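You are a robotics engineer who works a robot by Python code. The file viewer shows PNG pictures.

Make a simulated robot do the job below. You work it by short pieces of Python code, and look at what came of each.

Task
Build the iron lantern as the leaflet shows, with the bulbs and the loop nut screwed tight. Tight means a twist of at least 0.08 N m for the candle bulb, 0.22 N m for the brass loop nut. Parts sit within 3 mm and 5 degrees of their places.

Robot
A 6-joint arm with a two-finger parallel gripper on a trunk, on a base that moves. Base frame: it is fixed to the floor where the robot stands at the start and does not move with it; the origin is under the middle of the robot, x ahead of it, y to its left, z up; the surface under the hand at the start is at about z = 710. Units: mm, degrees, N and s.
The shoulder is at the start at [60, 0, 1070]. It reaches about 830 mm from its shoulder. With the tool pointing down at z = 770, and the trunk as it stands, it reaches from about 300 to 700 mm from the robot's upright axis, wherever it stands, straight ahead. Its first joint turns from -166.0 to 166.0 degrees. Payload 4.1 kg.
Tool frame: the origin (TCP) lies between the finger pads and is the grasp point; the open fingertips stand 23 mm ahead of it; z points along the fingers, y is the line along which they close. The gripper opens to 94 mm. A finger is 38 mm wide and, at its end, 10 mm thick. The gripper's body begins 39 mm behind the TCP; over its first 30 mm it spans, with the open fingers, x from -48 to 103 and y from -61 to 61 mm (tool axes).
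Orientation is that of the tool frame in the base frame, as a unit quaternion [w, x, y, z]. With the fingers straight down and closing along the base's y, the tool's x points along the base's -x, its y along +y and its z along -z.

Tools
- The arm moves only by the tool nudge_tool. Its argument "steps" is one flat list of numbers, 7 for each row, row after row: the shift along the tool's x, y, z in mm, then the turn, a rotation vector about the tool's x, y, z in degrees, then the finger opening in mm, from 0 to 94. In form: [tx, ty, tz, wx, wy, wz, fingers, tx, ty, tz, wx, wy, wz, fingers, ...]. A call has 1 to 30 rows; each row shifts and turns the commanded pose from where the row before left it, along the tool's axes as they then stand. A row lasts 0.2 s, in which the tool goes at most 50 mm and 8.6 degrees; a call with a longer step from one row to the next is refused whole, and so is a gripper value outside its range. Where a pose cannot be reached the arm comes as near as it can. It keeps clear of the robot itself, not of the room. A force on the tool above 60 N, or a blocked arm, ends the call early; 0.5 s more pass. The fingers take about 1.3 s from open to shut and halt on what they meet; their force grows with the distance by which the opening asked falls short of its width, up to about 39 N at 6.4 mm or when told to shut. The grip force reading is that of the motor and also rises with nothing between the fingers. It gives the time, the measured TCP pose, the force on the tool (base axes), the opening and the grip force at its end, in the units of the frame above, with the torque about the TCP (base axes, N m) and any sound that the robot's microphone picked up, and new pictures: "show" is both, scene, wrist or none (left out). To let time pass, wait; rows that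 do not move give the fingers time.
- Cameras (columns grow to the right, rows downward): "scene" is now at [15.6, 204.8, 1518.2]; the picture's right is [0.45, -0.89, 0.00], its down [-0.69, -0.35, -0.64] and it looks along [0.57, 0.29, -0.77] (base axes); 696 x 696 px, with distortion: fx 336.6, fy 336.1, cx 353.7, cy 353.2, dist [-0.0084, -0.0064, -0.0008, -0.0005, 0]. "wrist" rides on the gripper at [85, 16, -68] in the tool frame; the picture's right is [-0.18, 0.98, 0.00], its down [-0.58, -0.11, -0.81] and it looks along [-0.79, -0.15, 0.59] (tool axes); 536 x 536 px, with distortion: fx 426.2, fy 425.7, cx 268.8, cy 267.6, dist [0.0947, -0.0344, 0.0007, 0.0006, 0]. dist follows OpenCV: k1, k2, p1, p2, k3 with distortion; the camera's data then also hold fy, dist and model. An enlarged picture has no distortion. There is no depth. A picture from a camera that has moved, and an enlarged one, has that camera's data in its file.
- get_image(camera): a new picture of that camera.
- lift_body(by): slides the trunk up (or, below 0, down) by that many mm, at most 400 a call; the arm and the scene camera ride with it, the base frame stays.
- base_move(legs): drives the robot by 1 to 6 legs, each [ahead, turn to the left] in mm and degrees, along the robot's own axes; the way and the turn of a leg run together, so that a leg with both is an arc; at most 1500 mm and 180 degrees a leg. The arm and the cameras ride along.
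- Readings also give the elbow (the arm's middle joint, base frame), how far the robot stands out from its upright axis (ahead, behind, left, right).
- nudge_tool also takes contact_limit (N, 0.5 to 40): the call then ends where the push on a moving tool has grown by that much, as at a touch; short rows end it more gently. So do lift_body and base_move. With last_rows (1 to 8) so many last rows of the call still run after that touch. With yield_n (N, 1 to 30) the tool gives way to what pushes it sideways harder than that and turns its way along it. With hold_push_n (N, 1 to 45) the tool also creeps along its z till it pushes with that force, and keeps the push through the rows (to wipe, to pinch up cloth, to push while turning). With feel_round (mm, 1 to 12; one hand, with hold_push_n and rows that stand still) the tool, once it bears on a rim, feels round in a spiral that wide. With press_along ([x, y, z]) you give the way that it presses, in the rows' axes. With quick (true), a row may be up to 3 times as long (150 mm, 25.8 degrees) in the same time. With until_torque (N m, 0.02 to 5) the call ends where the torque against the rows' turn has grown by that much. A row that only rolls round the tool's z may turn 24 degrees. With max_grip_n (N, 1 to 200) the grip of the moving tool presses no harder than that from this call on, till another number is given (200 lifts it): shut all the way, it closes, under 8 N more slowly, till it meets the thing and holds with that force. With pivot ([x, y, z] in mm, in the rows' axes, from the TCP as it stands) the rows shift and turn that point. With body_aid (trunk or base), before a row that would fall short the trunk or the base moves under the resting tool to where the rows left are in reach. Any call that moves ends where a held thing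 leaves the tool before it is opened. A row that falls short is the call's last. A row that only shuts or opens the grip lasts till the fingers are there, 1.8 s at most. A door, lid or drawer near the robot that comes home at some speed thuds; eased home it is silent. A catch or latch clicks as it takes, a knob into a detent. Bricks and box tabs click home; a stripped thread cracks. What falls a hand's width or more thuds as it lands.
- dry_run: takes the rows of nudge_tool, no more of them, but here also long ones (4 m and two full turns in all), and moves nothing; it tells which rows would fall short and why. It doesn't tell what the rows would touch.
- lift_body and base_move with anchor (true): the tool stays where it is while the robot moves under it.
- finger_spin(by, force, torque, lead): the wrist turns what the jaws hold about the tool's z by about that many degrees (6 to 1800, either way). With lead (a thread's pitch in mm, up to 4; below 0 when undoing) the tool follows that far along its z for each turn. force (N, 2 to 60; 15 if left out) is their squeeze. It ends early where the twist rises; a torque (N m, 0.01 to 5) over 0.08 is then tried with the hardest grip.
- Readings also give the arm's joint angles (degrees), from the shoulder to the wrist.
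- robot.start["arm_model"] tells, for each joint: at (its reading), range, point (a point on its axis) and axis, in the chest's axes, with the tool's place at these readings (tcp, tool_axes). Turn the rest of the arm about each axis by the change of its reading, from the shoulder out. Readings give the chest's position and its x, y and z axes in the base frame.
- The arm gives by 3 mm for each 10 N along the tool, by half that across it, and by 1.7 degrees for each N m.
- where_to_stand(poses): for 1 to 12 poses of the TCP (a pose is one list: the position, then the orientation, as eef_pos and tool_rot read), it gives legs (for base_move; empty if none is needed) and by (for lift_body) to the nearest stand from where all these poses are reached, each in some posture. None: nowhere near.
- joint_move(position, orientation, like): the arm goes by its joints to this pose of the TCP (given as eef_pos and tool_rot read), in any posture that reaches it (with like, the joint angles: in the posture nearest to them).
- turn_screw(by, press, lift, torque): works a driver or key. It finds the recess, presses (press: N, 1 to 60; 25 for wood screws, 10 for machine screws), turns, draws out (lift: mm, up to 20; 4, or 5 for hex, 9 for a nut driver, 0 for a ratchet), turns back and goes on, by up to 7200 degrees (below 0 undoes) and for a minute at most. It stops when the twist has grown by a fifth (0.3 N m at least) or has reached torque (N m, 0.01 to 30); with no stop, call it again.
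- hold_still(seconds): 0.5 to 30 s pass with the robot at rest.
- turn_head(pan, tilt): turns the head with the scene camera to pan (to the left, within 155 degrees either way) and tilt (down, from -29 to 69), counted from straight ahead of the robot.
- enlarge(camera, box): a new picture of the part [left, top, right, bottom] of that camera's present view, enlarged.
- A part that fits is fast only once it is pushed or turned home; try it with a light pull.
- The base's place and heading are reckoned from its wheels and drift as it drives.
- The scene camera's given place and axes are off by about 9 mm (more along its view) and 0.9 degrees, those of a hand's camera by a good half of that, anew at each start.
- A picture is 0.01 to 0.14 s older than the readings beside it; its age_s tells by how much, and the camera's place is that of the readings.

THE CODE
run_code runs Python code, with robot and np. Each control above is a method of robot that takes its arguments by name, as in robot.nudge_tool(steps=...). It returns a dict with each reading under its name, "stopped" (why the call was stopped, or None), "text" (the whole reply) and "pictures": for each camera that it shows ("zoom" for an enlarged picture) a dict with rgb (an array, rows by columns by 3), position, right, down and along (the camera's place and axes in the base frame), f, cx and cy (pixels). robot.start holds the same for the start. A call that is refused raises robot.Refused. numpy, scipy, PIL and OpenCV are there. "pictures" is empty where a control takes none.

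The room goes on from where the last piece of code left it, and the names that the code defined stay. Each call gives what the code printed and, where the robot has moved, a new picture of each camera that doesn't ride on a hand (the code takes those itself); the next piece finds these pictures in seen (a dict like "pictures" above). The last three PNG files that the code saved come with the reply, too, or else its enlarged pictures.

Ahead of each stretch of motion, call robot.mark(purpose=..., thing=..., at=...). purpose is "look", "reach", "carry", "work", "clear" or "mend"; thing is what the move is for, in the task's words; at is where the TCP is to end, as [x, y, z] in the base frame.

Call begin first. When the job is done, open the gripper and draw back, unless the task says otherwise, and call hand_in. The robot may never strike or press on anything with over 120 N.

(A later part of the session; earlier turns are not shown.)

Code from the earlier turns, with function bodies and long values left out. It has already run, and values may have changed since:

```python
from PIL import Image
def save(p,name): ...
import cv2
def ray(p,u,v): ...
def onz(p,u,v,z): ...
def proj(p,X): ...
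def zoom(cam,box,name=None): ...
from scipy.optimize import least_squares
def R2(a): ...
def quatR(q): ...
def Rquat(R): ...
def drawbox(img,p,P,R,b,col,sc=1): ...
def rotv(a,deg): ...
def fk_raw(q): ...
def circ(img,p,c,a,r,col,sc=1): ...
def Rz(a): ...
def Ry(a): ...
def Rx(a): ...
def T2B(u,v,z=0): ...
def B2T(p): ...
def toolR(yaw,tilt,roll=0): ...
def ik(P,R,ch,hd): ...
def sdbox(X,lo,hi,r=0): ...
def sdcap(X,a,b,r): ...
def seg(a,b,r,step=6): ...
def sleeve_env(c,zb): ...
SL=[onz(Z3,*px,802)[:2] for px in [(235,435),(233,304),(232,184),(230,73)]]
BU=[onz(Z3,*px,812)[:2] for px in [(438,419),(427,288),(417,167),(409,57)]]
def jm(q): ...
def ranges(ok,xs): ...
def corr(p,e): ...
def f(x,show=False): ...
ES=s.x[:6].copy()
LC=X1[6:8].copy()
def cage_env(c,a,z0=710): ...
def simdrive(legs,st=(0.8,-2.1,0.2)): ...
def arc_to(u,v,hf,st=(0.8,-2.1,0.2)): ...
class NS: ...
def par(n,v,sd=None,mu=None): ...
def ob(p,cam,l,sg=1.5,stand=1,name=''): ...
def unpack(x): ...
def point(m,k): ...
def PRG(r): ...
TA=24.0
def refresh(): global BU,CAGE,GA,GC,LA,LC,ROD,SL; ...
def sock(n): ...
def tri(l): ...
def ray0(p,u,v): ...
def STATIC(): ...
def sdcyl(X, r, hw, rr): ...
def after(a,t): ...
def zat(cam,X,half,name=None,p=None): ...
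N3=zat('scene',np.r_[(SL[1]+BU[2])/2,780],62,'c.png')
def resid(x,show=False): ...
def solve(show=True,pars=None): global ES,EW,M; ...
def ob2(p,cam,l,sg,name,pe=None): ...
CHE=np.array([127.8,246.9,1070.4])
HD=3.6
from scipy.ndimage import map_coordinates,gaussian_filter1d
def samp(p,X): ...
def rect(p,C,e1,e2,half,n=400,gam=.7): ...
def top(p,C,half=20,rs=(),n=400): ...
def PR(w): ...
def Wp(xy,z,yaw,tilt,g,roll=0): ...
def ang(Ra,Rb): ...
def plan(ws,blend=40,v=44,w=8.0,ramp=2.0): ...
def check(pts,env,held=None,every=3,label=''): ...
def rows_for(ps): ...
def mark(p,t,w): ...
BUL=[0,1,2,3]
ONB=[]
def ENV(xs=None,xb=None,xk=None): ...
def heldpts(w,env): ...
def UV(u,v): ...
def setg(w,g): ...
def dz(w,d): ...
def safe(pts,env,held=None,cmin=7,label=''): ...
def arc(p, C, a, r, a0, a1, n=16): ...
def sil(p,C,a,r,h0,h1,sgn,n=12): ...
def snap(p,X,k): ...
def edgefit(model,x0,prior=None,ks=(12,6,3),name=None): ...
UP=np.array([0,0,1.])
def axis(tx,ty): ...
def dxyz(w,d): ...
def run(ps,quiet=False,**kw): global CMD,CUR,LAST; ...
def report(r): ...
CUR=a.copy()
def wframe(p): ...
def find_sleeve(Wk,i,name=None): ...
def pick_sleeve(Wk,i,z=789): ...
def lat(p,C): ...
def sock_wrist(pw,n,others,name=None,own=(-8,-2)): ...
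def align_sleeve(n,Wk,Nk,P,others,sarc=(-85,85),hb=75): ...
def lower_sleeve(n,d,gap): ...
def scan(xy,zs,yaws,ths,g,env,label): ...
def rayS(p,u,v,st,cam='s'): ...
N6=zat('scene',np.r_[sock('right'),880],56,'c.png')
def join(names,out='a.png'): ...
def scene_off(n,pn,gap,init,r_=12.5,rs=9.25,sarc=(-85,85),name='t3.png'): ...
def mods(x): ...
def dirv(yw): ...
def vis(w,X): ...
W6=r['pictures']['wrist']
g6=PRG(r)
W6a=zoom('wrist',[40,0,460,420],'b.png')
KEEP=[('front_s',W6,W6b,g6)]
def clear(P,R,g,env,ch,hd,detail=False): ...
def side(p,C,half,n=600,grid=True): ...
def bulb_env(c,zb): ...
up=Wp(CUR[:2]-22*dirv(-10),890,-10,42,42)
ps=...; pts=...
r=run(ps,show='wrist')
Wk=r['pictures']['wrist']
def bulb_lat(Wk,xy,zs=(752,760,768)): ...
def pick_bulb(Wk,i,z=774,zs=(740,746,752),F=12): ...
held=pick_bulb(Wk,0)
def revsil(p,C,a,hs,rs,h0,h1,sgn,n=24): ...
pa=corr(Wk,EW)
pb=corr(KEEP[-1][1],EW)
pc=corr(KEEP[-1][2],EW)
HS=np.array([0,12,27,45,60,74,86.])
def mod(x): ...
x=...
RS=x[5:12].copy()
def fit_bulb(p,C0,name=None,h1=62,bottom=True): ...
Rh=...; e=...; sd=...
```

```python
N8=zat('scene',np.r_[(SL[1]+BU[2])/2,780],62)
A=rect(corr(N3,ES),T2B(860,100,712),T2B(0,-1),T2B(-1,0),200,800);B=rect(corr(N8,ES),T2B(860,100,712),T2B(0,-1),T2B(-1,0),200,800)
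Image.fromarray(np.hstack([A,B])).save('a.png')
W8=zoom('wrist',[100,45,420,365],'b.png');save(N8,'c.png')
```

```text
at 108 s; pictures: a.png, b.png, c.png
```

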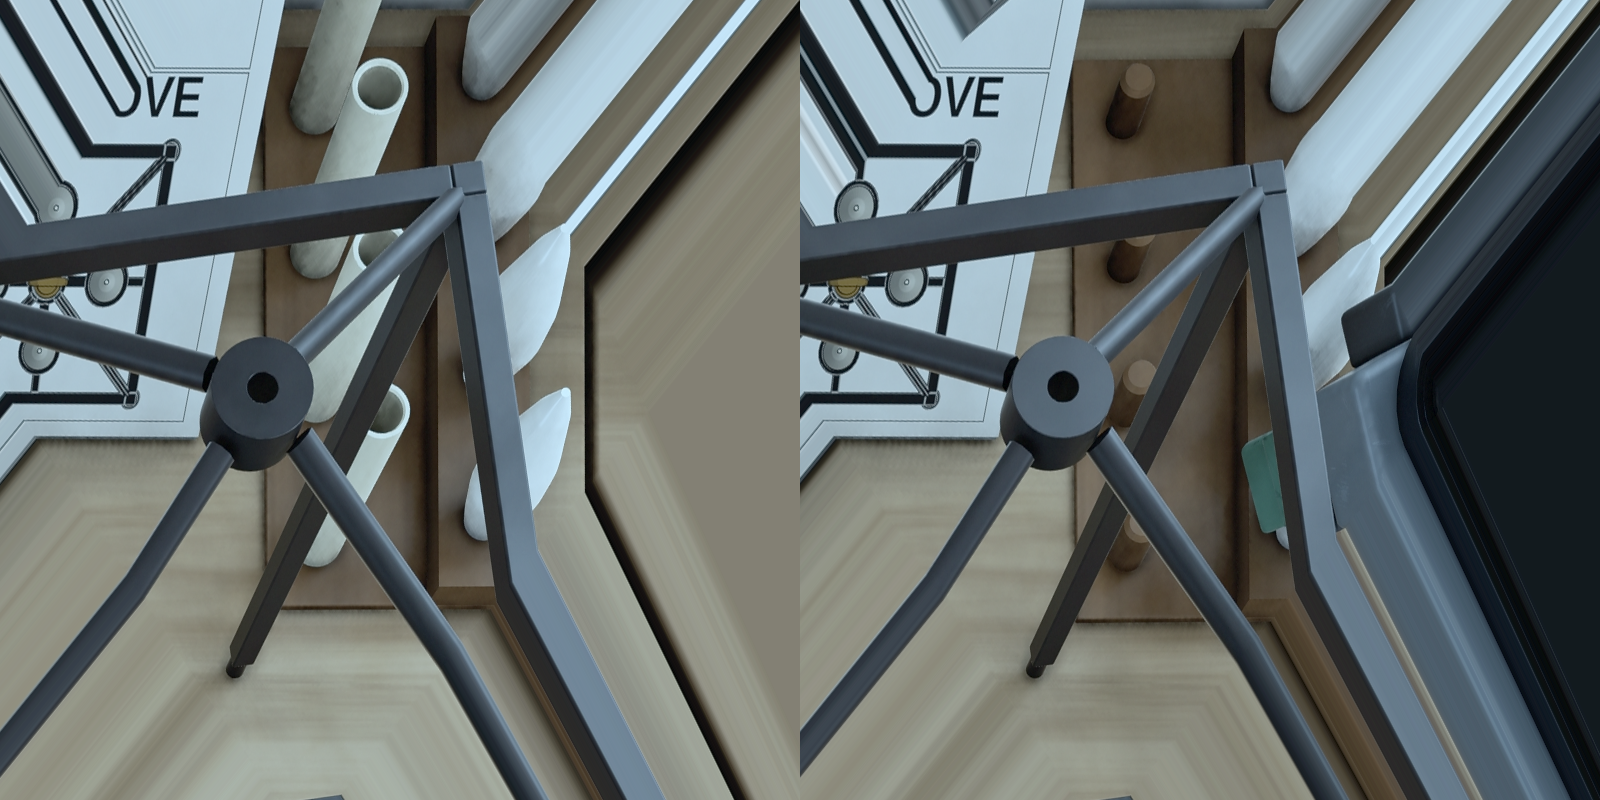

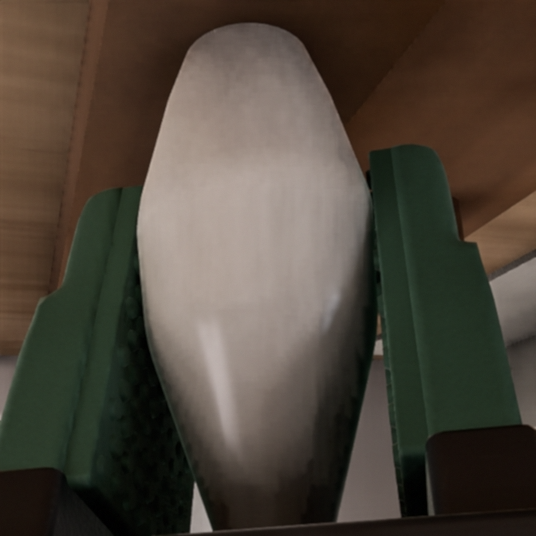

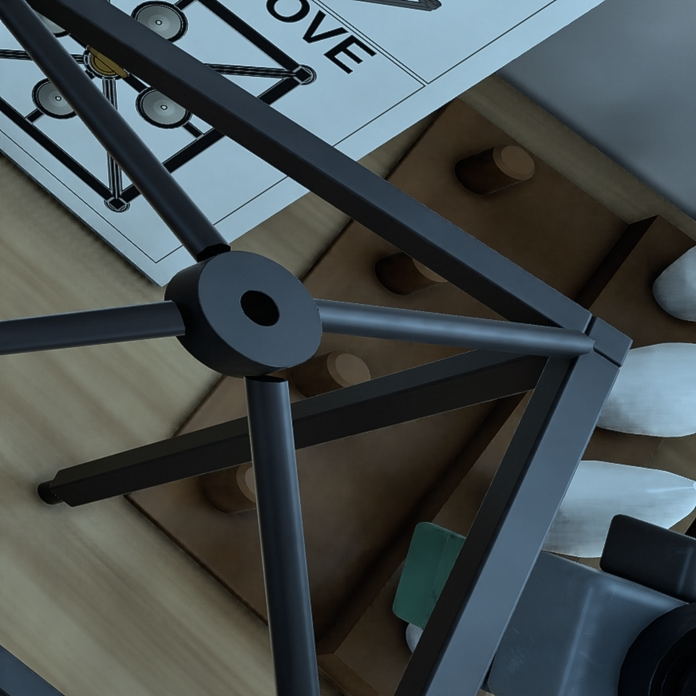

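```python
BU=[b+UV(-6.3,-4.5+.3*i) for i,b in enumerate(BU)]
TRAY=np.vstack([seg(T2B(743,v,710),T2B(1034,v,710),18) for v in (44,61,79)]+[seg(np.r_[c+UV(-6.3,-4.5),715],np.r_[c+UV(-6.3,-4.5),735],10) for c in SL])
COFF=np.array([1.8,1.35])
def Wb(n,z,yaw,th,g,off): return Wp(sock(n)+COFF-R2(TA+yaw)@np.array(off,float),z,yaw,th,g)
OFF=np.array([-5.,0])
for yw in (120,130,150,170,180,190,200,205):
    w=Wb('back',934,yw,25,34,OFF);print(yw,vis(w,np.r_[sock('back'),860]),vis(w,np.r_[sock('back'),872]),[(lambda c,k,q,D:(round(c),k,round(D),round(jm(q))))(*clear(*PR(dz(w,d_)),46,ENV(xk='back'),CHE,HD)) for d_ in (100,0,-28)])
tg=Wb('back',934,200,25,34,OFF)
ps,pts=plan([setg(CUR,34),Wp(CUR[:2],850,30,25,34),Wp(CUR[:2]+UV(20,0),1060,55,25,34),Wp(UV(745,260),1115,115,25,34),Wp(UV(720,450),1100,172,25,34),Wp(tg[:2]+UV(18,2),1020,198,25,34),tg],blend=[30,80,80,60,40])
safe(pts[14:],ENV(xk='back'),held)
ps[:,6]=0;print(len(ps),ps[:4,:3]-CUR[:3])
mark('carry','candle bulb',dz(tg,-25))
r=run(ps,show='wrist');W6=r['pictures']['wrist'];g6=PRG(r);save(W6,'a.png')
W6a=zoom('wrist',[170,0,330,160],'b.png')
N6=zat('scene',np.r_[sock('back'),900],45,'c.png');KEEP.append(('b0 over',W6,W6a,g6,N6))
```

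```text
120 (8, 'finger', -57) (1, 'finger', -57) [(11, 'finger', 572, 47), (9, 'body', 559, 58), (9, 'body', 559, 60)]
130 (8, 'finger', -57) (2, 'finger', -57) [(9, 'finger', 584, 41), (9, 'finger', 571, 52), (9, 'finger', 571, 54)]
150 (5, 'finger', -57) (-1, 'finger', -57) [(14, 'finger', 607, 29), (14, 'finger', 595, 40), (14, 'finger', 594, 43)]
170 (7, 'finger', -58) (2, 'finger', -58) [(24, 'finger', 627, 18), (21, 'box', 615, 30), (21, 'box', 615, 33)]
180 (11, 'finger', -59) (8, 'finger', -59) [(31, 'finger', 635, 13), (22, 'box', 624, 26), (22, 'box', 623, 27)]
190 (17, 'finger', -60) (14, 'finger', -60) [(25, 'finger', 642, 9), (21, 'box', 630, 20), (21, 'box', 630, 20)]
200 (19, 'finger', -61) (17, 'finger', -61) [(19, 'finger', 647, 4), (19, 'box', 636, 12), (19, 'box', 635, 12)]
205 (17, 'finger', -62) (14, 'finger', -62) [(17, 'finger', 649, 2), (17, 'finger', 638, 8), (17, 'finger', 637, 7)]
 clear (17.8, 'finger', array([791.,  64., 814.])) held (25.3, array([791.,  64., 814.])) reach 652 jointmargin 2 q6 -94 -160 maxjump 2
Traceback (most recent call last):
  File "code65", line 10, in <module>
    safe(pts[14:],ENV(xk='back'),held)
    ~~~~^^^^^^^^^^^^^^^^^^^^^^^^^^^^^^
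  File "code34", line 5, in safe
    assert c>=cmin and D<649 and j>2,'not safe'
           ^^^^^^^^^^^^^^^^^^^^^^^^^
AssertionError: not safe
at 108 s; pictures: none, as the robot has not moved
```

```python
tg=Wb('back',934,195,25,34,OFF)
ps,pts=plan([setg(CUR,34),Wp(CUR[:2],850,30,25,34),Wp(CUR[:2]+UV(20,0),1060,55,25,34),Wp(UV(745,260),1110,112,25,34),Wp(UV(722,450),1075,162,25,34),Wp(tg[:2]+UV(10,0),990,186,25,34),tg],blend=[30,80,80,60,30])
safe(pts[14:],ENV(xk='back'),held)
ps[:,6]=0;print(len(ps),ps[:4,:3]-CUR[:3])
mark('carry','candle bulb',dz(tg,-25))
r=run(ps,show='wrist');W6=r['pictures']['wrist'];g6=PRG(r);save(W6,'a.png')
W6a=zoom('wrist',[170,0,330,160],'b.png')
N6=zat('scene',np.r_[sock('back'),900],45,'c.png');KEEP.append(('b0 over',W6,W6a,g6,N6))
```

```text
clear (17.8, 'finger', array([791.,  64., 814.])) held (25.3, array([791.,  64., 814.])) reach 637 jointmargin 15 q6 -94 -156 maxjump 2
26 [[  0.     0.    13.94]
 [  0.01   0.    49.32]
 [  1.54   0.69  92.17]
 [  5.12   2.28 134.88]]
t=113.2 P=[404.  772.8 932.6] yaw=195.0 err=[-0.39 -0.78 -1.4 ] rot=[-0.08 -0.02  0.04] F=[0.0, 1.0, 0.4] T=[0.01, -0.01, 0.03] g=33.4/9.4 chest=1070.4
at 113 s; pictures: scene, a.png, b.png, c.png
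```

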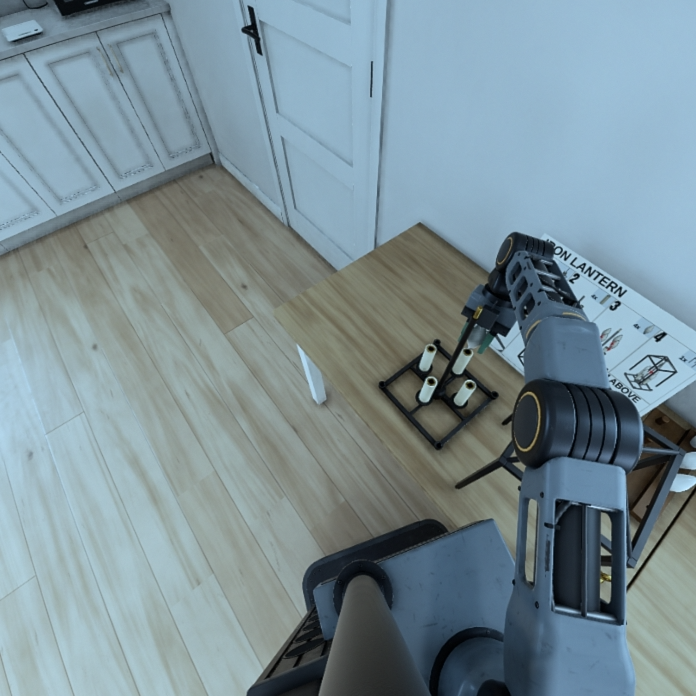

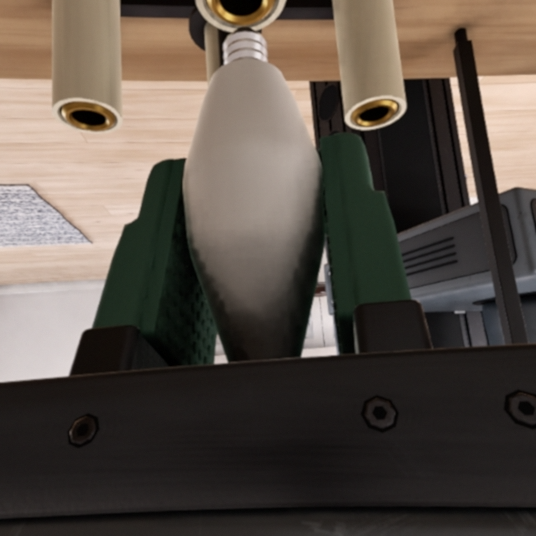

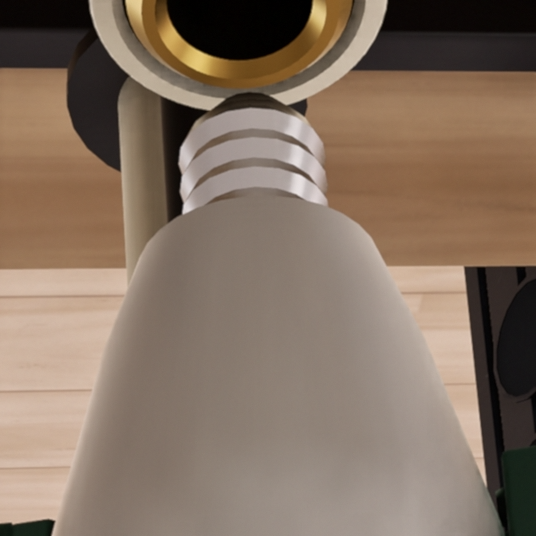

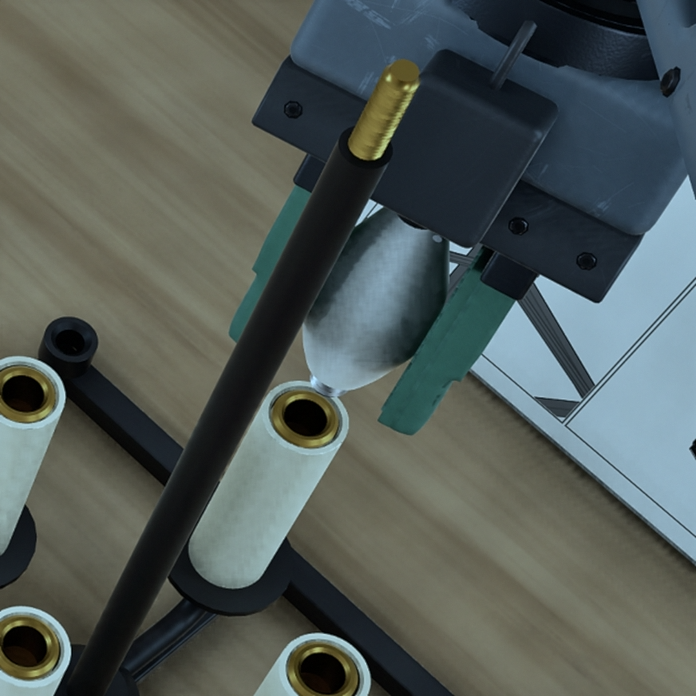

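```python
def shifted(p,o): q=dict(p);q['position']=p['position']-np.array(o);return q
def reg_wrist(pw,pz,n,others,o0=(0,0,2.5),name='t1.png',own=(110,250)):
    def mods(x):
        o=[]
        for j,m in enumerate(others):
            C=np.r_[sock(m),M.zs]+x[:3];K=C+np.r_[x[3+2*j:5+2*j],0]
            o+=[(pw,sil(pw,K,UP,12.38,-35,-5,1,10)),(pw,sil(pw,K,UP,12.38,-35,-5,-1,10))]
            if m not in ONB:o+=[(pw,arc(pw,C-[0,0,ZH],UP,RH,125,235,10))]
        if own: o+=[(pz,arc(pz,np.r_[sock(n),M.zs-ZH]+x[:3],UP,RH,*own,24))]
        return o
    x,e,sd=edgefit(mods,[*o0]+[0,0]*len(others),[3,3,3]+[.2,.2]*len(others),ks=(8,4,3),name=name);print('lantern by wrist',x,round(e,2),sd[:3]);return x[:3]
n='back';S=np.r_[sock(n),M.zs];pw,pz,pn=corr(W6,EW),corr(W6a,EW),corr(N6,ES)
# hole edge as the head camera sees it
def modh(x): return [(pn,arc(pn,np.r_[sock(m)+x[2]*lat(pn,S)[0],M.zs-x[0]],UP,x[1],-170,170,40)) for m in ('back','left','front')]
x,e,sd=edgefit(modh,[.5,6.1,0],ks=(5,3));print('hole',x,e);ZH,RH=x[:2]
print(proj(pz,np.r_[sock(n),M.zs-ZH]),proj(pz,arc(pz,np.r_[sock(n),M.zs-ZH],UP,RH,180,180,1)))
o0=onz(pz,241,60,M.zs-ZH+2.2)-arc(pz,np.r_[sock(n),M.zs-ZH],UP,RH,180,180,1)[0];print(o0)
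ow=reg_wrist(pw,pz,n,['left','right'],o0)
qw,qz=shifted(pw,ow),shifted(pz,ow)
HS=np.array([0,12,27,45,60,74,86.])
def mod(x):
    C=x[:3];a=axis(*x[3:5]);rs=np.r_[x[5:10],7.9,2.25]
    return [(qw,revsil(qw,C,a,HS,rs,3,66,1,40)),(qw,revsil(qw,C,a,HS,rs,3,66,-1,40)),(qw,arc(qw,C,a,rs[0],-50,50,12)),
            (pn,revsil(pn,C,a,HS,rs,3,50,1,30)),(pn,revsil(pn,C,a,HS,rs,3,26,-1,16)),(pn,arc(pn,C,a,rs[0],-45,45,12)),
            (qw,sil(qw,C,a,x[10],-11,-5,1,6)),(qw,sil(qw,C,a,x[10],-11,-5,-1,6))]
C0=wframe(W6)[0]-ow+np.r_[R2(TA+CUR[3])@[-3,-1],-48]
x,e,sd=edgefit(mod,[*C0,*(R2(TA+CUR[3])@[-3,.5]),*RS[:5],5.8],[4,4,4,4,4,1,1,1,1,1,.3],ks=(8,5,3,2),name='t2.png')
Rh=R2(-TA-CUR[3]);print('shoulder rel socket',x[:3]-S,'along/left',Rh@(x[:2]-S[:2]),'tilt',Rh@x[3:5],'profile',x[5:],e,sd)
XB=x.copy()
join(['t1.png'],'a.png');join(['t2.png'],'b.png')
```

```text
hole [-0.12  6.33  0.01] 0.2760842444092397
[[219.78   3.17]] [[223.38  60.2 ]]
[ 2.84 -0.25  2.2 ]
lantern by wrist [ 7.41  2.17  6.73 -0.06 -1.38 -2.03  0.27] 0.55 [0.34 0.19 0.34]
shoulder rel socket [-7.39 -4.09 20.64] along/left [ 8.32 -1.47] tilt [-9.47  1.58] profile [10.44 13.31 17.25 16.99 11.96  6.16] 0.5126895161110006 [0.21 0.14 0.36 1.26 0.71 0.25 0.13 0.16 0.17 0.18 0.16]
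at 113 s; pictures: a.png, b.png
```

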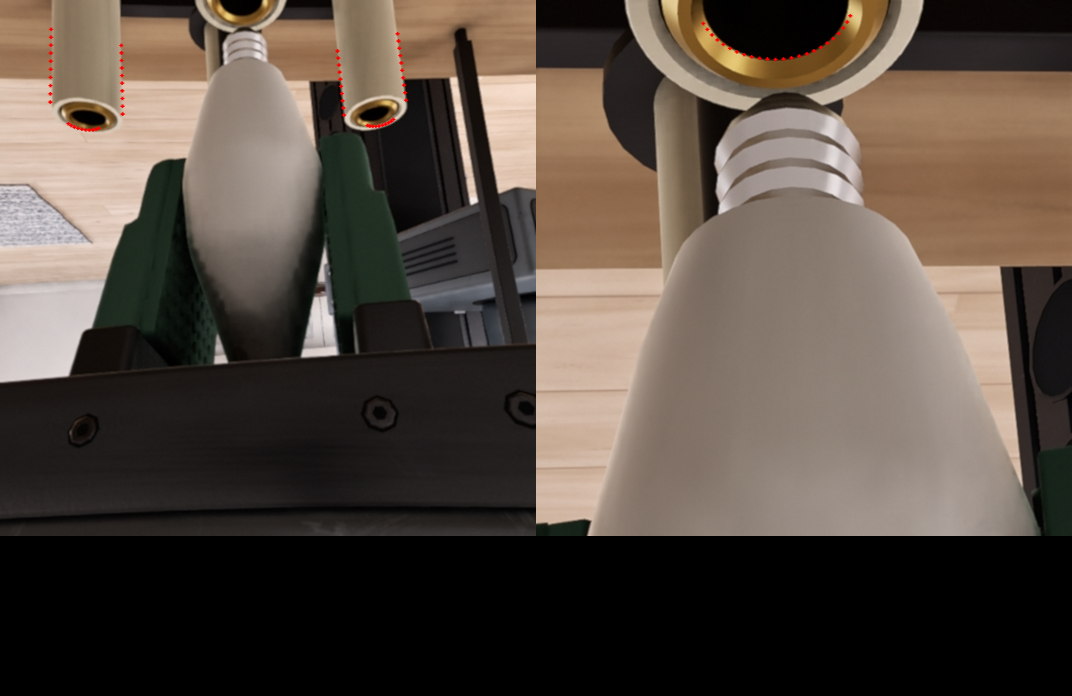

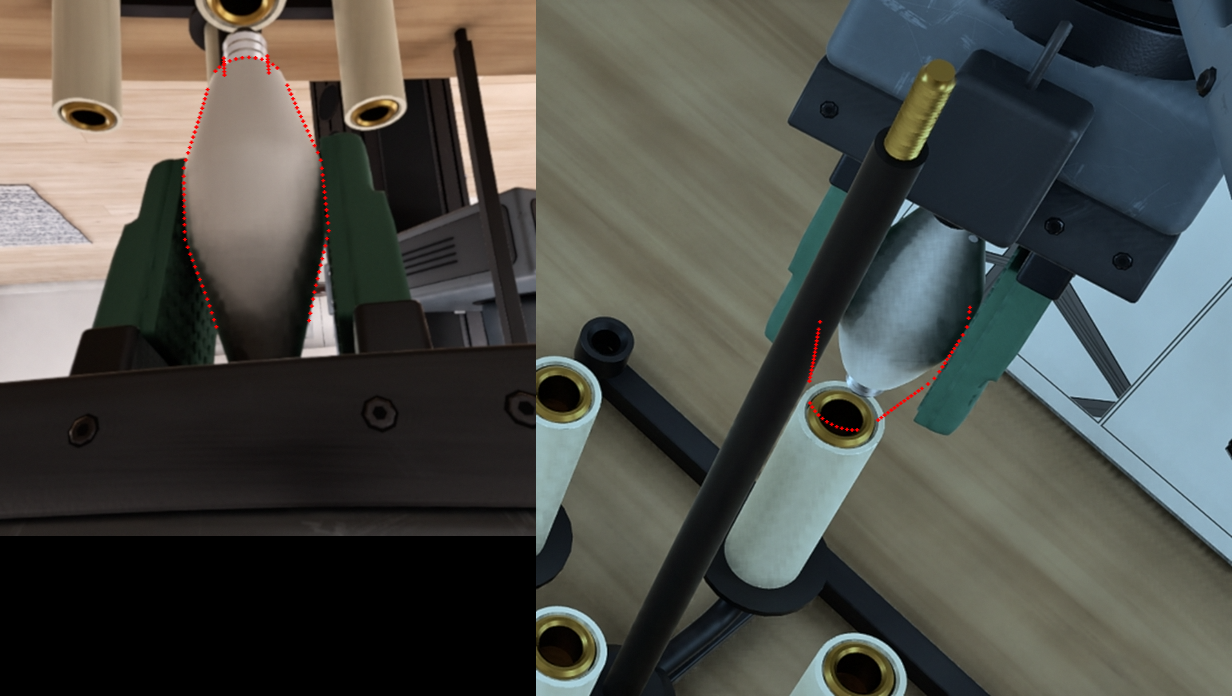

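```python
from scipy import ndimage
def blob(p,q,k=40,thr=22):
    im=p['rgb'].astype(float).max(2);u,v=int(q[0]),int(q[1]);u0,v0=max(u-k,0),max(v-k,0)
    sub=ndimage.gaussian_filter(im[v0:v+k,u0:u+k],.7);lab,N=ndimage.label(sub<thr);best=None
    for i in range(1,N+1):
        ys,xs=np.nonzero(lab==i)
        if len(ys)<40 or min(ys.min(),xs.min())==0 or ys.max()==sub.shape[0]-1 or xs.max()==sub.shape[1]-1: continue
        c=np.array([xs.mean()+u0,ys.mean()+v0])
        if best is None or np.linalg.norm(c-q)<np.linalg.norm(best-q): best=c
    return best
def reg_wrist(pw,pz,n,others,name='t1.png',own=(110,250),o0=(0,0,2)):
    pts={m:blob(pw,proj(pw,np.r_[sock(m),M.zs]+o0)[0],30,40) for m in others}
    def fb(x): return np.concatenate([proj(pw,np.r_[sock(m),M.zs-ZH+.15]+x)[0]-q for m,q in pts.items()]+[(x-o0)/10])
    x=least_squares(fb,np.array(o0,float)).x;print('holes',pts,x,fb(x))
    if own:
        A=lambda x:arc(pz,np.r_[sock(n),M.zs-ZH]+x,UP,RH,*own,24)
        for k in (14,6,3):
            e,nn,ok=snap(pz,A(x),k);s=least_squares(lambda x:np.r_[fb(x)*4,((proj(pz,A(x))-e)*nn).sum(1)[ok]*.5],x,loss='soft_l1');x=s.x
        print('with own',x,fb(x),np.median(np.abs(s.fun)))
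        im=pz['rgb'].copy()
        for u in proj(pz,A(x)): cv2.circle(im,(int(u[0]*16),int(u[1]*16)),20,(255,0,0),-1,cv2.LINE_AA,4)
        Image.fromarray(np.pad(im,((0,160),(0,0),(0,0)))).save(name)
    return x
ow=reg_wrist(pw,pz,n,['left','right'])
qw,qz=shifted(pw,ow),shifted(pz,ow)
C0,e_=tri([ray(qz,258,275),ray(pn,334,367)]);print('init',C0-S,e_)
x,e,sd=edgefit(mod,[*C0,*(R2(TA+CUR[3])@[-1,.5]),*RS[:5],5.8],[4,4,4,4,4,1,1,1,1,1,.3],ks=(8,5,3,2),name='t2.png')
print('shoulder rel socket',x[:3]-S,'along/left',Rh@(x[:2]-S[:2]),'tilt',Rh@x[3:5],'profile',x[5:],e,sd)
XB=x.copy()
join(['t1.png','t2.png'],'a.png')
```

```text
holes {'left': array([ 88.52, 117.24]), 'right': array([374.06, 113.43])} [ 2.57 -0.2   1.66] [ 0.01 -0.55  0.    0.59  0.26 -0.02 -0.03]
with own [ 2.44 -0.47  1.69] [ 0.72 -0.15  0.26  0.95  0.24 -0.05 -0.03] 0.27189534085648426
init [ 1.2   0.74 27.04] [0.21, 0.21]
shoulder rel socket [ 2.78  1.5  27.13] along/left [-3.11  0.58] tilt [ 1.7  -0.71] profile [ 8.65 13.27 16.89 16.45 12.1   5.65] 0.461991979215281 [0.15 0.09 0.32 0.5  0.29 0.26 0.12 0.15 0.11 0.15 0.09]
at 113 s; pictures: a.png
```

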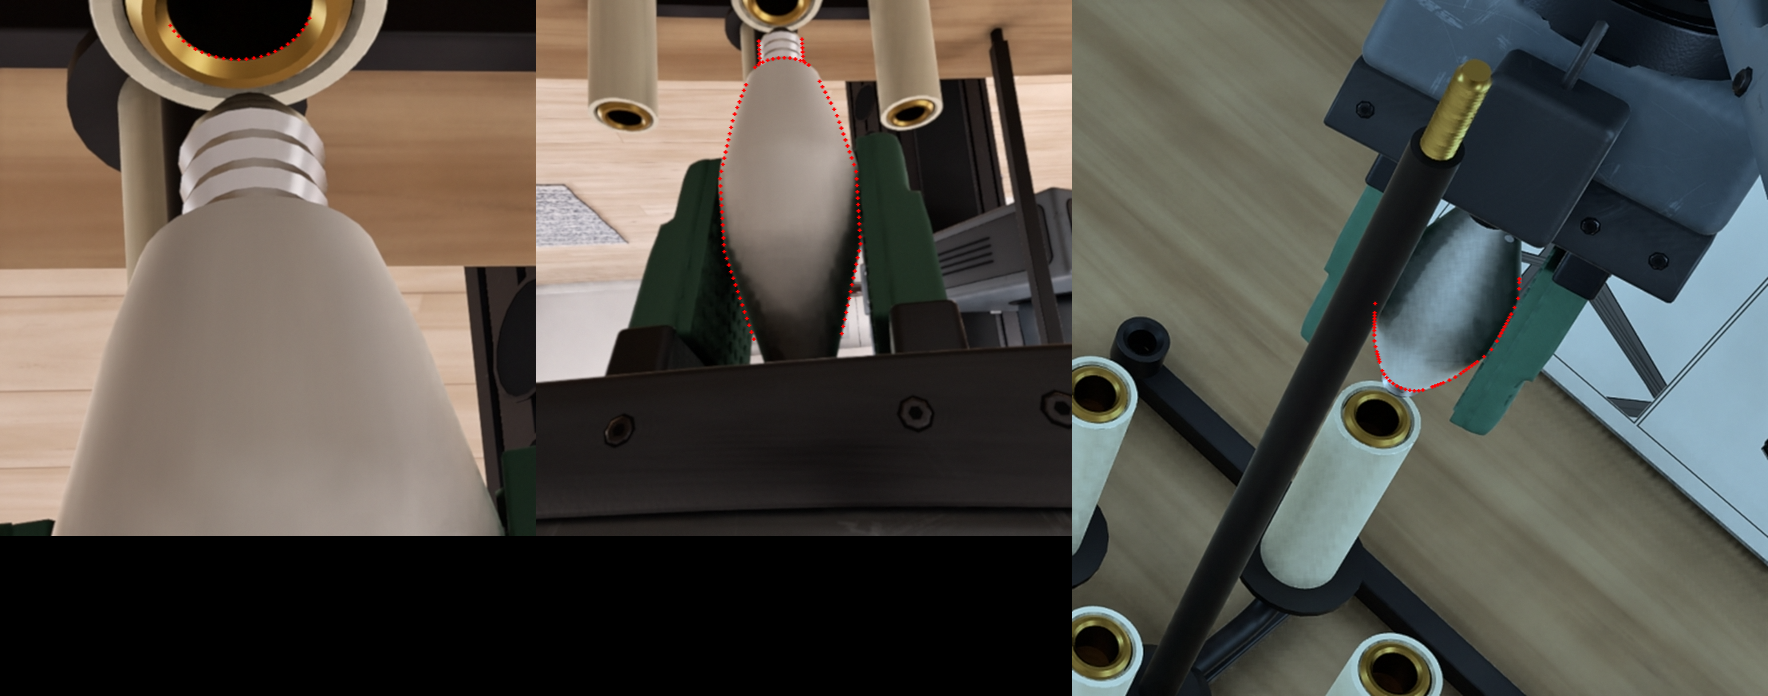

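```python
def revsil(p,C,a,hs,rs,h0,h1,sgn,n=24):
    h=np.linspace(h0,h1,n);r_=np.interp(h,hs,rs);dr=(np.interp(h+.8,hs,rs)-np.interp(h-.8,hs,rs))/1.6
    e=p['position']-C;H=e@a;e=e-a*H;d=np.linalg.norm(e);e/=d;g=np.cross(a,e)
    t=np.arccos(np.clip((r_+dr*(H-h))/d,-1,1))*sgn
    return C+h[:,None]*a+r_[:,None]*(np.cos(t)[:,None]*e+np.sin(t)[:,None]*g)
W6c=zoom('wrist',[85,20,430,365]);qc=shifted(corr(W6c,EW),ow)
def mod(x):
    C=x[:3];a=axis(*x[3:5]);hs=np.r_[0,x[5:9]];rs=x[9:14];B=x[14:17]
    return [(qc,revsil(qc,C,a,hs,rs,2,50,1,40)),(qc,revsil(qc,C,a,hs,rs,62,69,1,8)),(qc,revsil(qc,C,a,hs,rs,2,69,-1,50)),(qc,arc(qc,C,a,rs[0],-55,55,16)),
            (qc,sil(qc,C,a,x[17],-11,-5,1,6)),(qc,sil(qc,C,a,x[17],-11,-5,-1,6)),
            (pn,revsil(pn,C,a,hs,rs,2,24,1,20)),(pn,revsil(pn,C,a,hs,rs,2,24,-1,16)),(pn,arc(pn,C,a,rs[0],-45,45,12)),(pn,revsil(pn,C,a,hs,rs,50,72,1,10)),
            (pa,revsil(pa,B,UP,hs,rs,4,40,1)),(pa,revsil(pa,B,UP,hs,rs,55,82,1)),(pa,revsil(pa,B,UP,hs,rs,4,82,-1,50)),(pa,arc(pa,B+hs[-1]*UP,UP,rs[-1],130,230,5))]
x,e,sd=edgefit(mod,[*XB[:5],26,45,73,85.5,8.8,17,16,8.3,2.25,687.5,373.5,728.5,5.7],[4,4,4,4,4,3,3,3,2,1,1,1,1,.5,4,4,2,.3],ks=(8,5,3,2,2),name='a.png')
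print('shoulder rel socket',x[:3]-S,'along/left',Rh@(x[:2]-S[:2]),'tilt',Rh@x[3:5],'profile',x[5:],e,sd)
XB=x.copy();HS=np.r_[0,x[5:9]];RS=x[9:14].copy()
print('end of screw base',[ (h,proj(qz,x[:3]-h*axis(*x[3:5]))[0]) for h in (14,16,18)])
```

```text
shoulder rel socket [ 3.02  1.48 28.7 ] along/left [-3.28  0.75] tilt [ 1.03 -0.43] profile [ 25.82  43.18  71.91  83.28   9.78  17.5   16.57   7.7    2.09 687.02 373.82 730.77   5.72] 0.42422832687970335 [0.12 0.07 0.17 0.35 0.2  0.29 0.43 1.03 0.32 0.11 0.07 0.1  0.33 0.26 0.21 0.2  0.31 0.07]
end of screw base [(14, array([248.77, 119.86])), (16, array([247.4 ,  97.76])), (18, array([246.04,  75.79]))]
at 113 s; pictures: a.png
```

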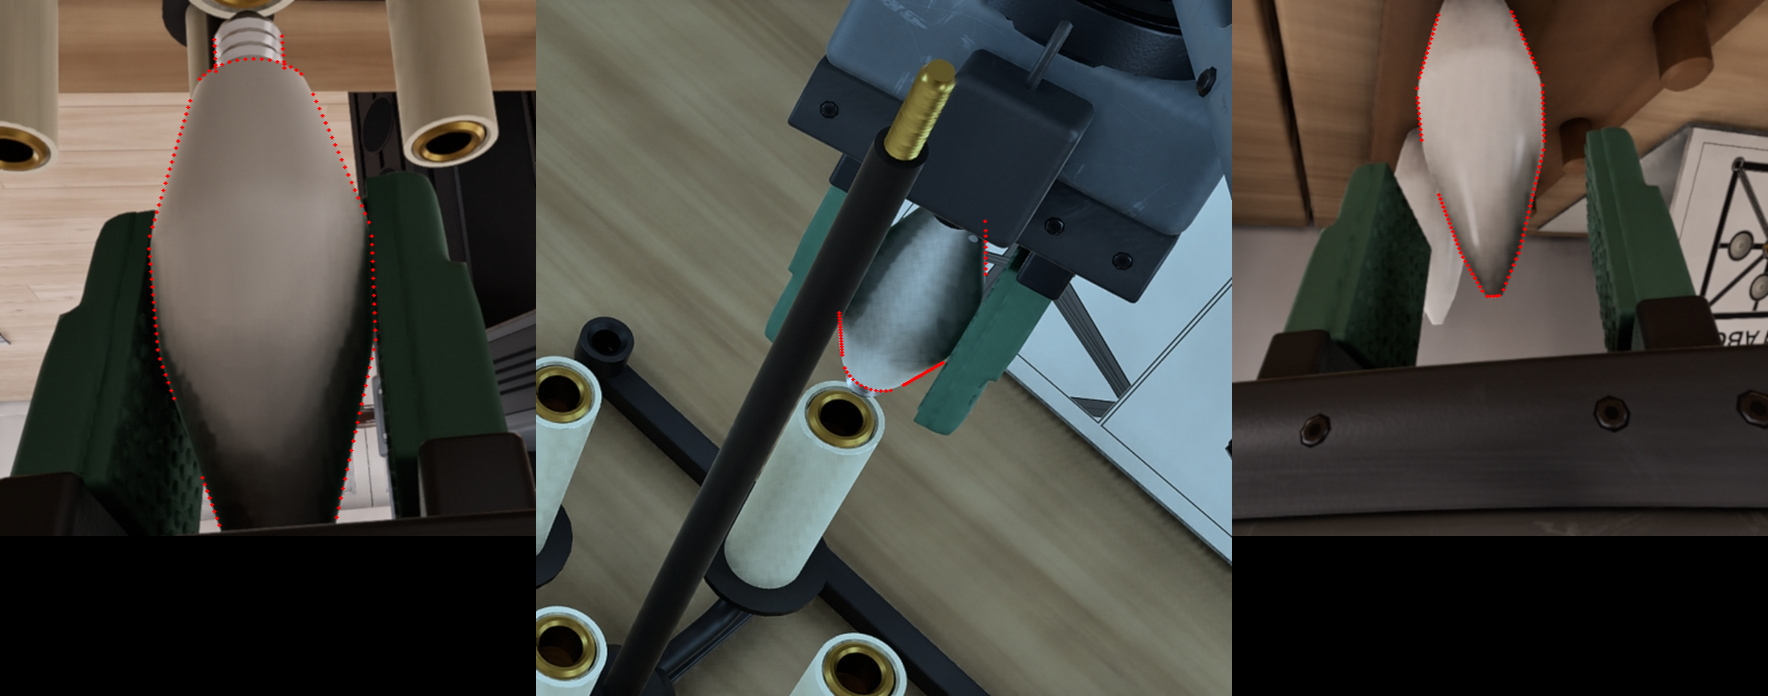

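```python
OFF=np.array([-7.5,0.9]);TH=26
ZSH=CUR[2]-28.7   # commanded z at which the glass shoulder would be level with the socket top
a=Wb(n,CUR[2]-6,195,TH,0,OFF)
safe(plan([setg(a,34),setg(dz(a,-22),34)])[1],ENV(xk=n))
Z=np.arange(a[2]-3,ZSH-1,-2.0)
r=run([a]+[dz(a,z-a[2]) for z in Z],contact_limit=2.5,show='wrist');print('shoulder above socket',CUR[2]-ZSH)
def wshot(n,name='a.png'):
    Wf=robot.get_image(camera='wrist')['pictures']['wrist'];Wz=zat('wrist',np.r_[sock(n),M.zs+8],60,None,Wf)
    Image.fromarray(np.hstack([Wf['rgb'],Wz['rgb']])).save(name);return Wf,Wz
Wf,Wz=wshot(n)
```

```text
clear (18.3, 'finger', array([681., 542., 906.])) held - reach 634 jointmargin 16 q6 -156 -156 maxjump 0
t=115.5 P=[401.  772.1 912.8] yaw=195.0 err=[-0.88 -0.61  0.  ] rot=[ 0.15 -0.08 -0.06] F=[0.8, -0.4, 0.9] T=[-0.03, -0.02, 0.02] g=33.2/9.5 chest=1070.4  stopped in row 9: the force on the tool changed by as much as was asked; the commanded pose now lies on the row's line, as far along as the tool got
shoulder above socket 7.5
at 115 s; pictures: scene, a.png
```

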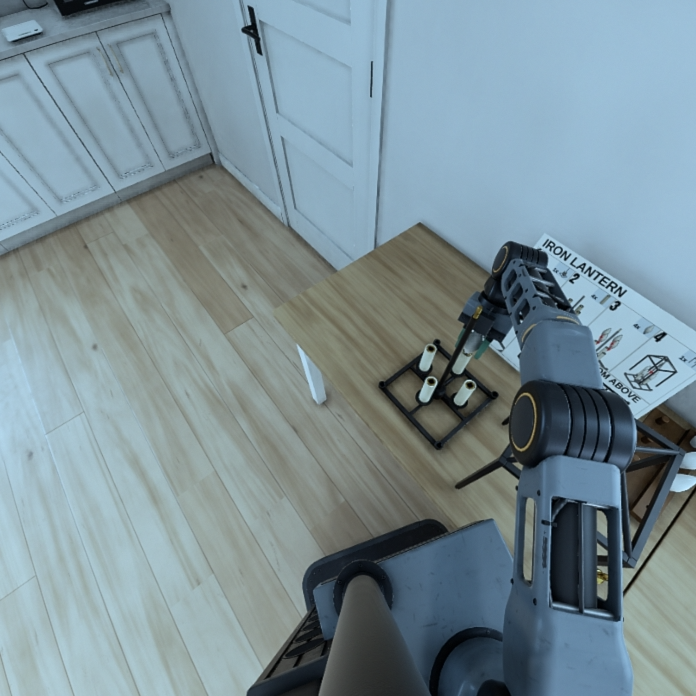

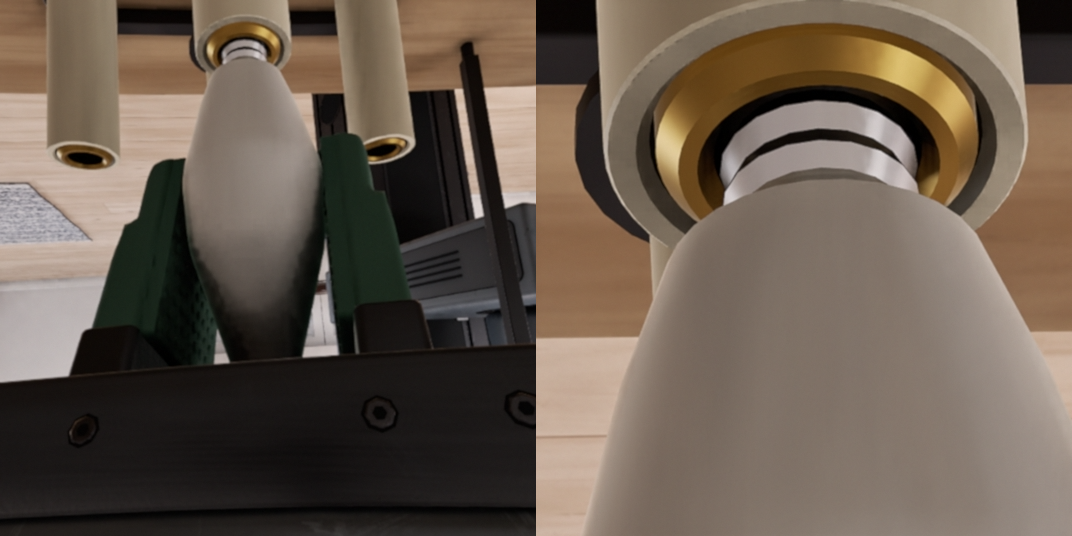

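```python
def bulb_gap(n,Wf,C0=None,name=None):
    pw=corr(Wf,EW)
    def mod(x):
        C=x[:3];a=axis(*x[3:5]);K=x[5:8]
        return [(pw,revsil(pw,C,a,HS,RS,2,50,1,30)),(pw,revsil(pw,C,a,HS,RS,2,50,-1,30)),(pw,arc(pw,C,a,RS[0],-45,45,12)),
                (pw,sil(pw,K,UP,12.38,-12,-1,1,6)),(pw,sil(pw,K,UP,12.38,-12,-1,-1,6)),(pw,arc(pw,K,UP,12.38,-70,70,16))]
    return mod
def turn(n,y1,th,off,down,step=7.5,**kw):
    y0=CUR[3];z0=CUR[2];k=max(2,int(np.ceil(abs(y1-y0)/step))+1);wt=np.ones(k);wt[0]=wt[-1]=.5;t=np.cumsum(wt)/wt.sum()
    return np.array([Wb(n,z0-down*s,y0+(y1-y0)*s,th,CUR[6],off) for s in t])
ps=turn(n,132,TH,OFF,0.45);ps[:,2]-=1.0;ps=np.vstack([dz(CUR,-1),ps])
safe(np.array([setg(w,44) for w in ps]),ENV(xk=n),cmin=6)
mark('work','candle bulb',ps[-1])
r=run(np.vstack([ps,ps[-1],ps[-1],ps[-1]]),until_torque=0.12)
Wf,Wz=wshot(n);zat('scene',np.r_[sock(n),880],56,'b.png')
```

```text
clear (8.7, 'finger', array([684., 549., 911.])) held - reach 633 jointmargin 16 q6 -156 -111 maxjump 15
t=118.3 P=[400.3 779.7 912.7] yaw=132.0 err=[-1.49 -0.9   1.35] rot=[ 0.04  0.1  -0.05] F=[-3.0, -0.1, 3.0] T=[-0.03, 0.04, 0.02] g=33.2/9.5 chest=1070.4 {'mean force': [-1.93, 0.71, 3.0]}
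at 118 s; pictures: scene, a.png, b.png
```

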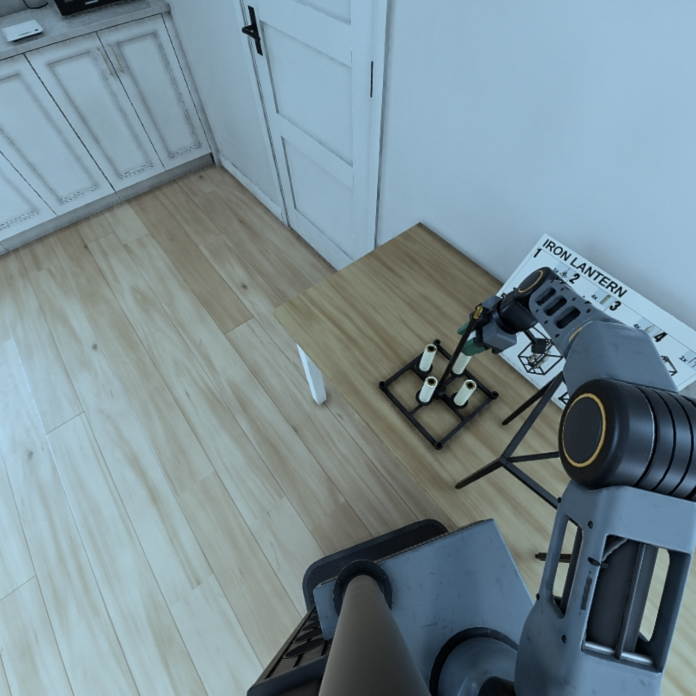

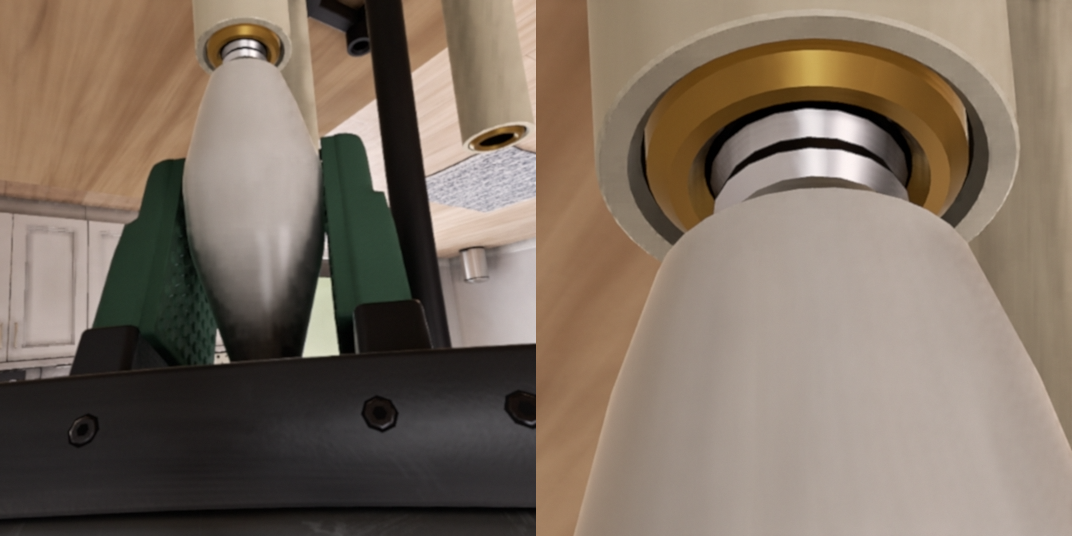

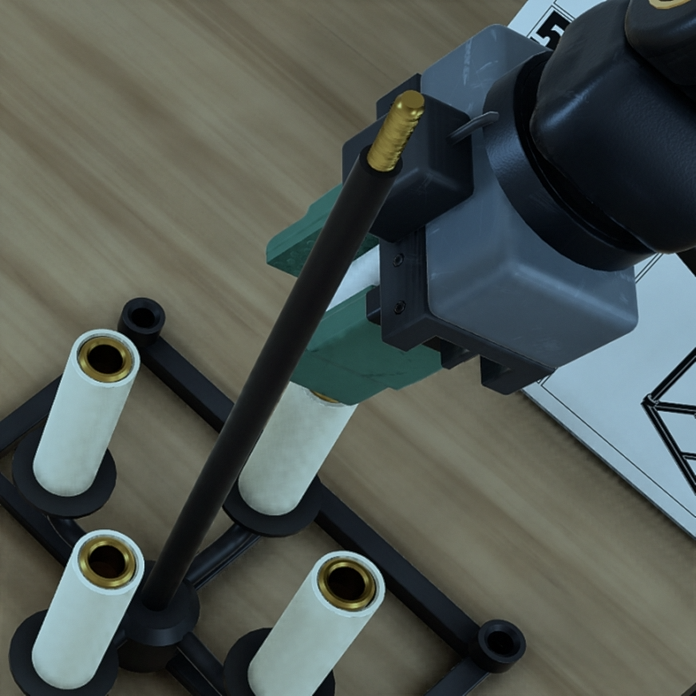

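```python
b=dz(CUR,2.2)
r=run([dz(CUR,1.2),b,b,b,b])
Wf,Wz=wshot(n)
```

```text
t=119.4 P=[400.3 779.7 912.7] yaw=132.0 err=[-1.49 -0.9  -0.85] rot=[ 0.04  0.1  -0.05] F=[-2.4, -0.9, -1.4] T=[0.0, 0.02, 0.01] g=33.2/10.1 chest=1070.4 {'mean force': [-2.82, -0.44, -0.76]}
at 119 s; pictures: scene, a.png
```

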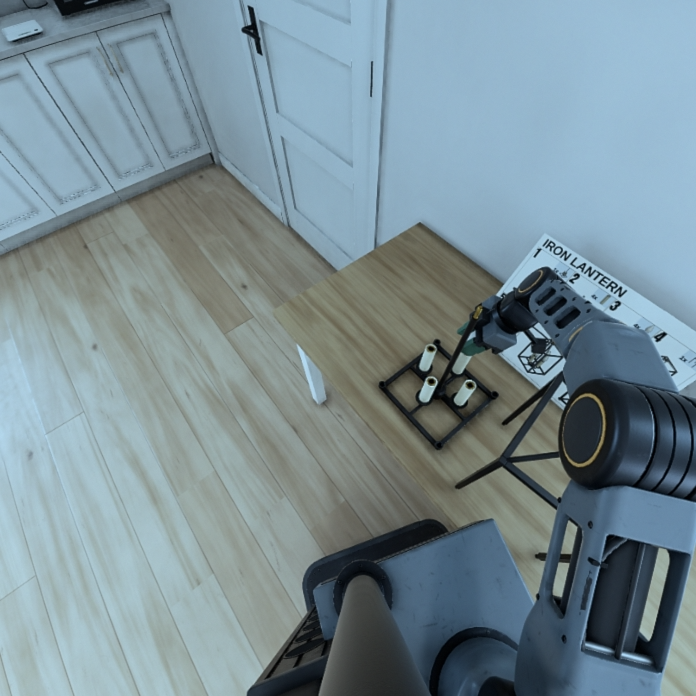

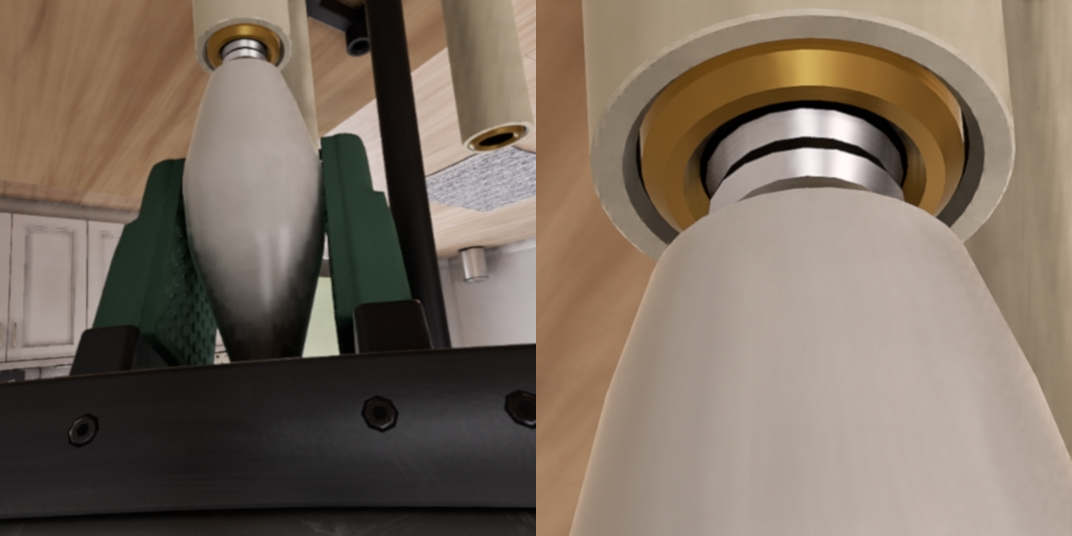

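```python
def gap_meas(n,Wf,g0,name=None):
    pw=corr(Wf,EW)
    def modb(x): return [(pw,revsil(pw,x[:3],UP,HS,RS,2,22,1,16)),(pw,revsil(pw,x[:3],UP,HS,RS,2,22,-1,16)),(pw,revsil(pw,x[:3],UP,HS,RS,28,62,-1,16)),(pw,revsil(pw,x[:3],UP,HS,RS,28,50,1,12)),(pw,arc(pw,x[:3],UP,RS[0],-45,45,12))]
    C0=np.r_[wframe(Wf)[0][:2]+(sock(n)+COFF-CUR[:2]),M.zs+1.7+g0]
    xb,e1,_=edgefit(modb,C0,[3,3,3],ks=(8,4,2))
    def mod(x):
        K=np.r_[x[:2],x[2]-x[3]-2]
        return modb(x)+[(pw,arc(pw,K,UP,12.38,-75,75,24))]
    x,e,_=edgefit(mod,[*xb,g0],[3,3,3,3],ks=(3,2),name=name);return round(float(x[3]),2),round(e,2)
def stroke(n,ya,yb,th,off,z,F=6,tq=0.06,step=7.5,lead=2.5,hold=3):
    global CUR
    # open, swing back to ya at height z, grip, turn clockwise to yb
    o0=R2(-TA-CUR[3])@(sock(n)+COFF-CUR[:2]);y0,z0,t0=CUR[3],CUR[2],CUR[4]
    k=int(np.ceil(abs(ya-y0)/8.3))+1;wt=np.ones(k);wt[0]=wt[-1]=.5;t=np.cumsum(wt)/wt.sum()
    back=np.array([setg(CUR,45)]+[Wb(n,z0+(z-z0)*s,y0+(ya-y0)*s,t0+(th-t0)*s,45,o0+(np.array(off)-o0)*s) for s in t])
    r=run(back,quiet=True)
    if r['stopped'] or np.linalg.norm(r['wrist_force'])>3.5: report(r);raise RuntimeError('touch on the way back')
    r=run([setg(CUR,0)],max_grip_n=F,quiet=True);f0=r['mean force']
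    ps=turn(n,yb,th,off,lead*(ya-yb)/360,step)
    r=run(np.vstack([ps]+[ps[-1]]*hold),until_torque=tq,show='wrist',quiet=True)
    print(f"t={r['t']} yaw {CUR[3]:.0f} z {CUR[2]:.1f} grip {r['grip_width']}/{r['gripper_force']} F0={f0} F1={r.get('mean force',r['wrist_force'])} T={r['ft_torque']}",{k:v for k,v in r.items() if 'sound' in k or 'hear' in k} or '')
    return r
COFF=np.array([1.4,1.3]);OFF=np.array([0.,0.]);TH=25
safe(np.array([Wb(n,z,y,TH,45,OFF) for z in (913,905) for y in range(118,203,3)]),ENV(xk=n))
r=stroke(n,202,118,TH,OFF,912)
print(gap_meas(n,r['pictures']['wrist'],6,'b.png'),'before',gap_meas(n,Wf,6.5));Wf,Wz=wshot(n)
```

```text
clear (12.3, 'body', array([689., 544., 913.])) held - reach 641 jointmargin 10 q6 -101 -162 maxjump 56
t=127.8 yaw 118 z 911.4 grip 33.4/8.2 F0=[-0.71, -0.23, 0.34] F1=[-1.26, 4.32, 0.03] T=[0.09, -0.01, 0.03] 
(4.93, 0.4) before (5.95, 0.71)
at 128 s; pictures: scene, b.png, a.png
```

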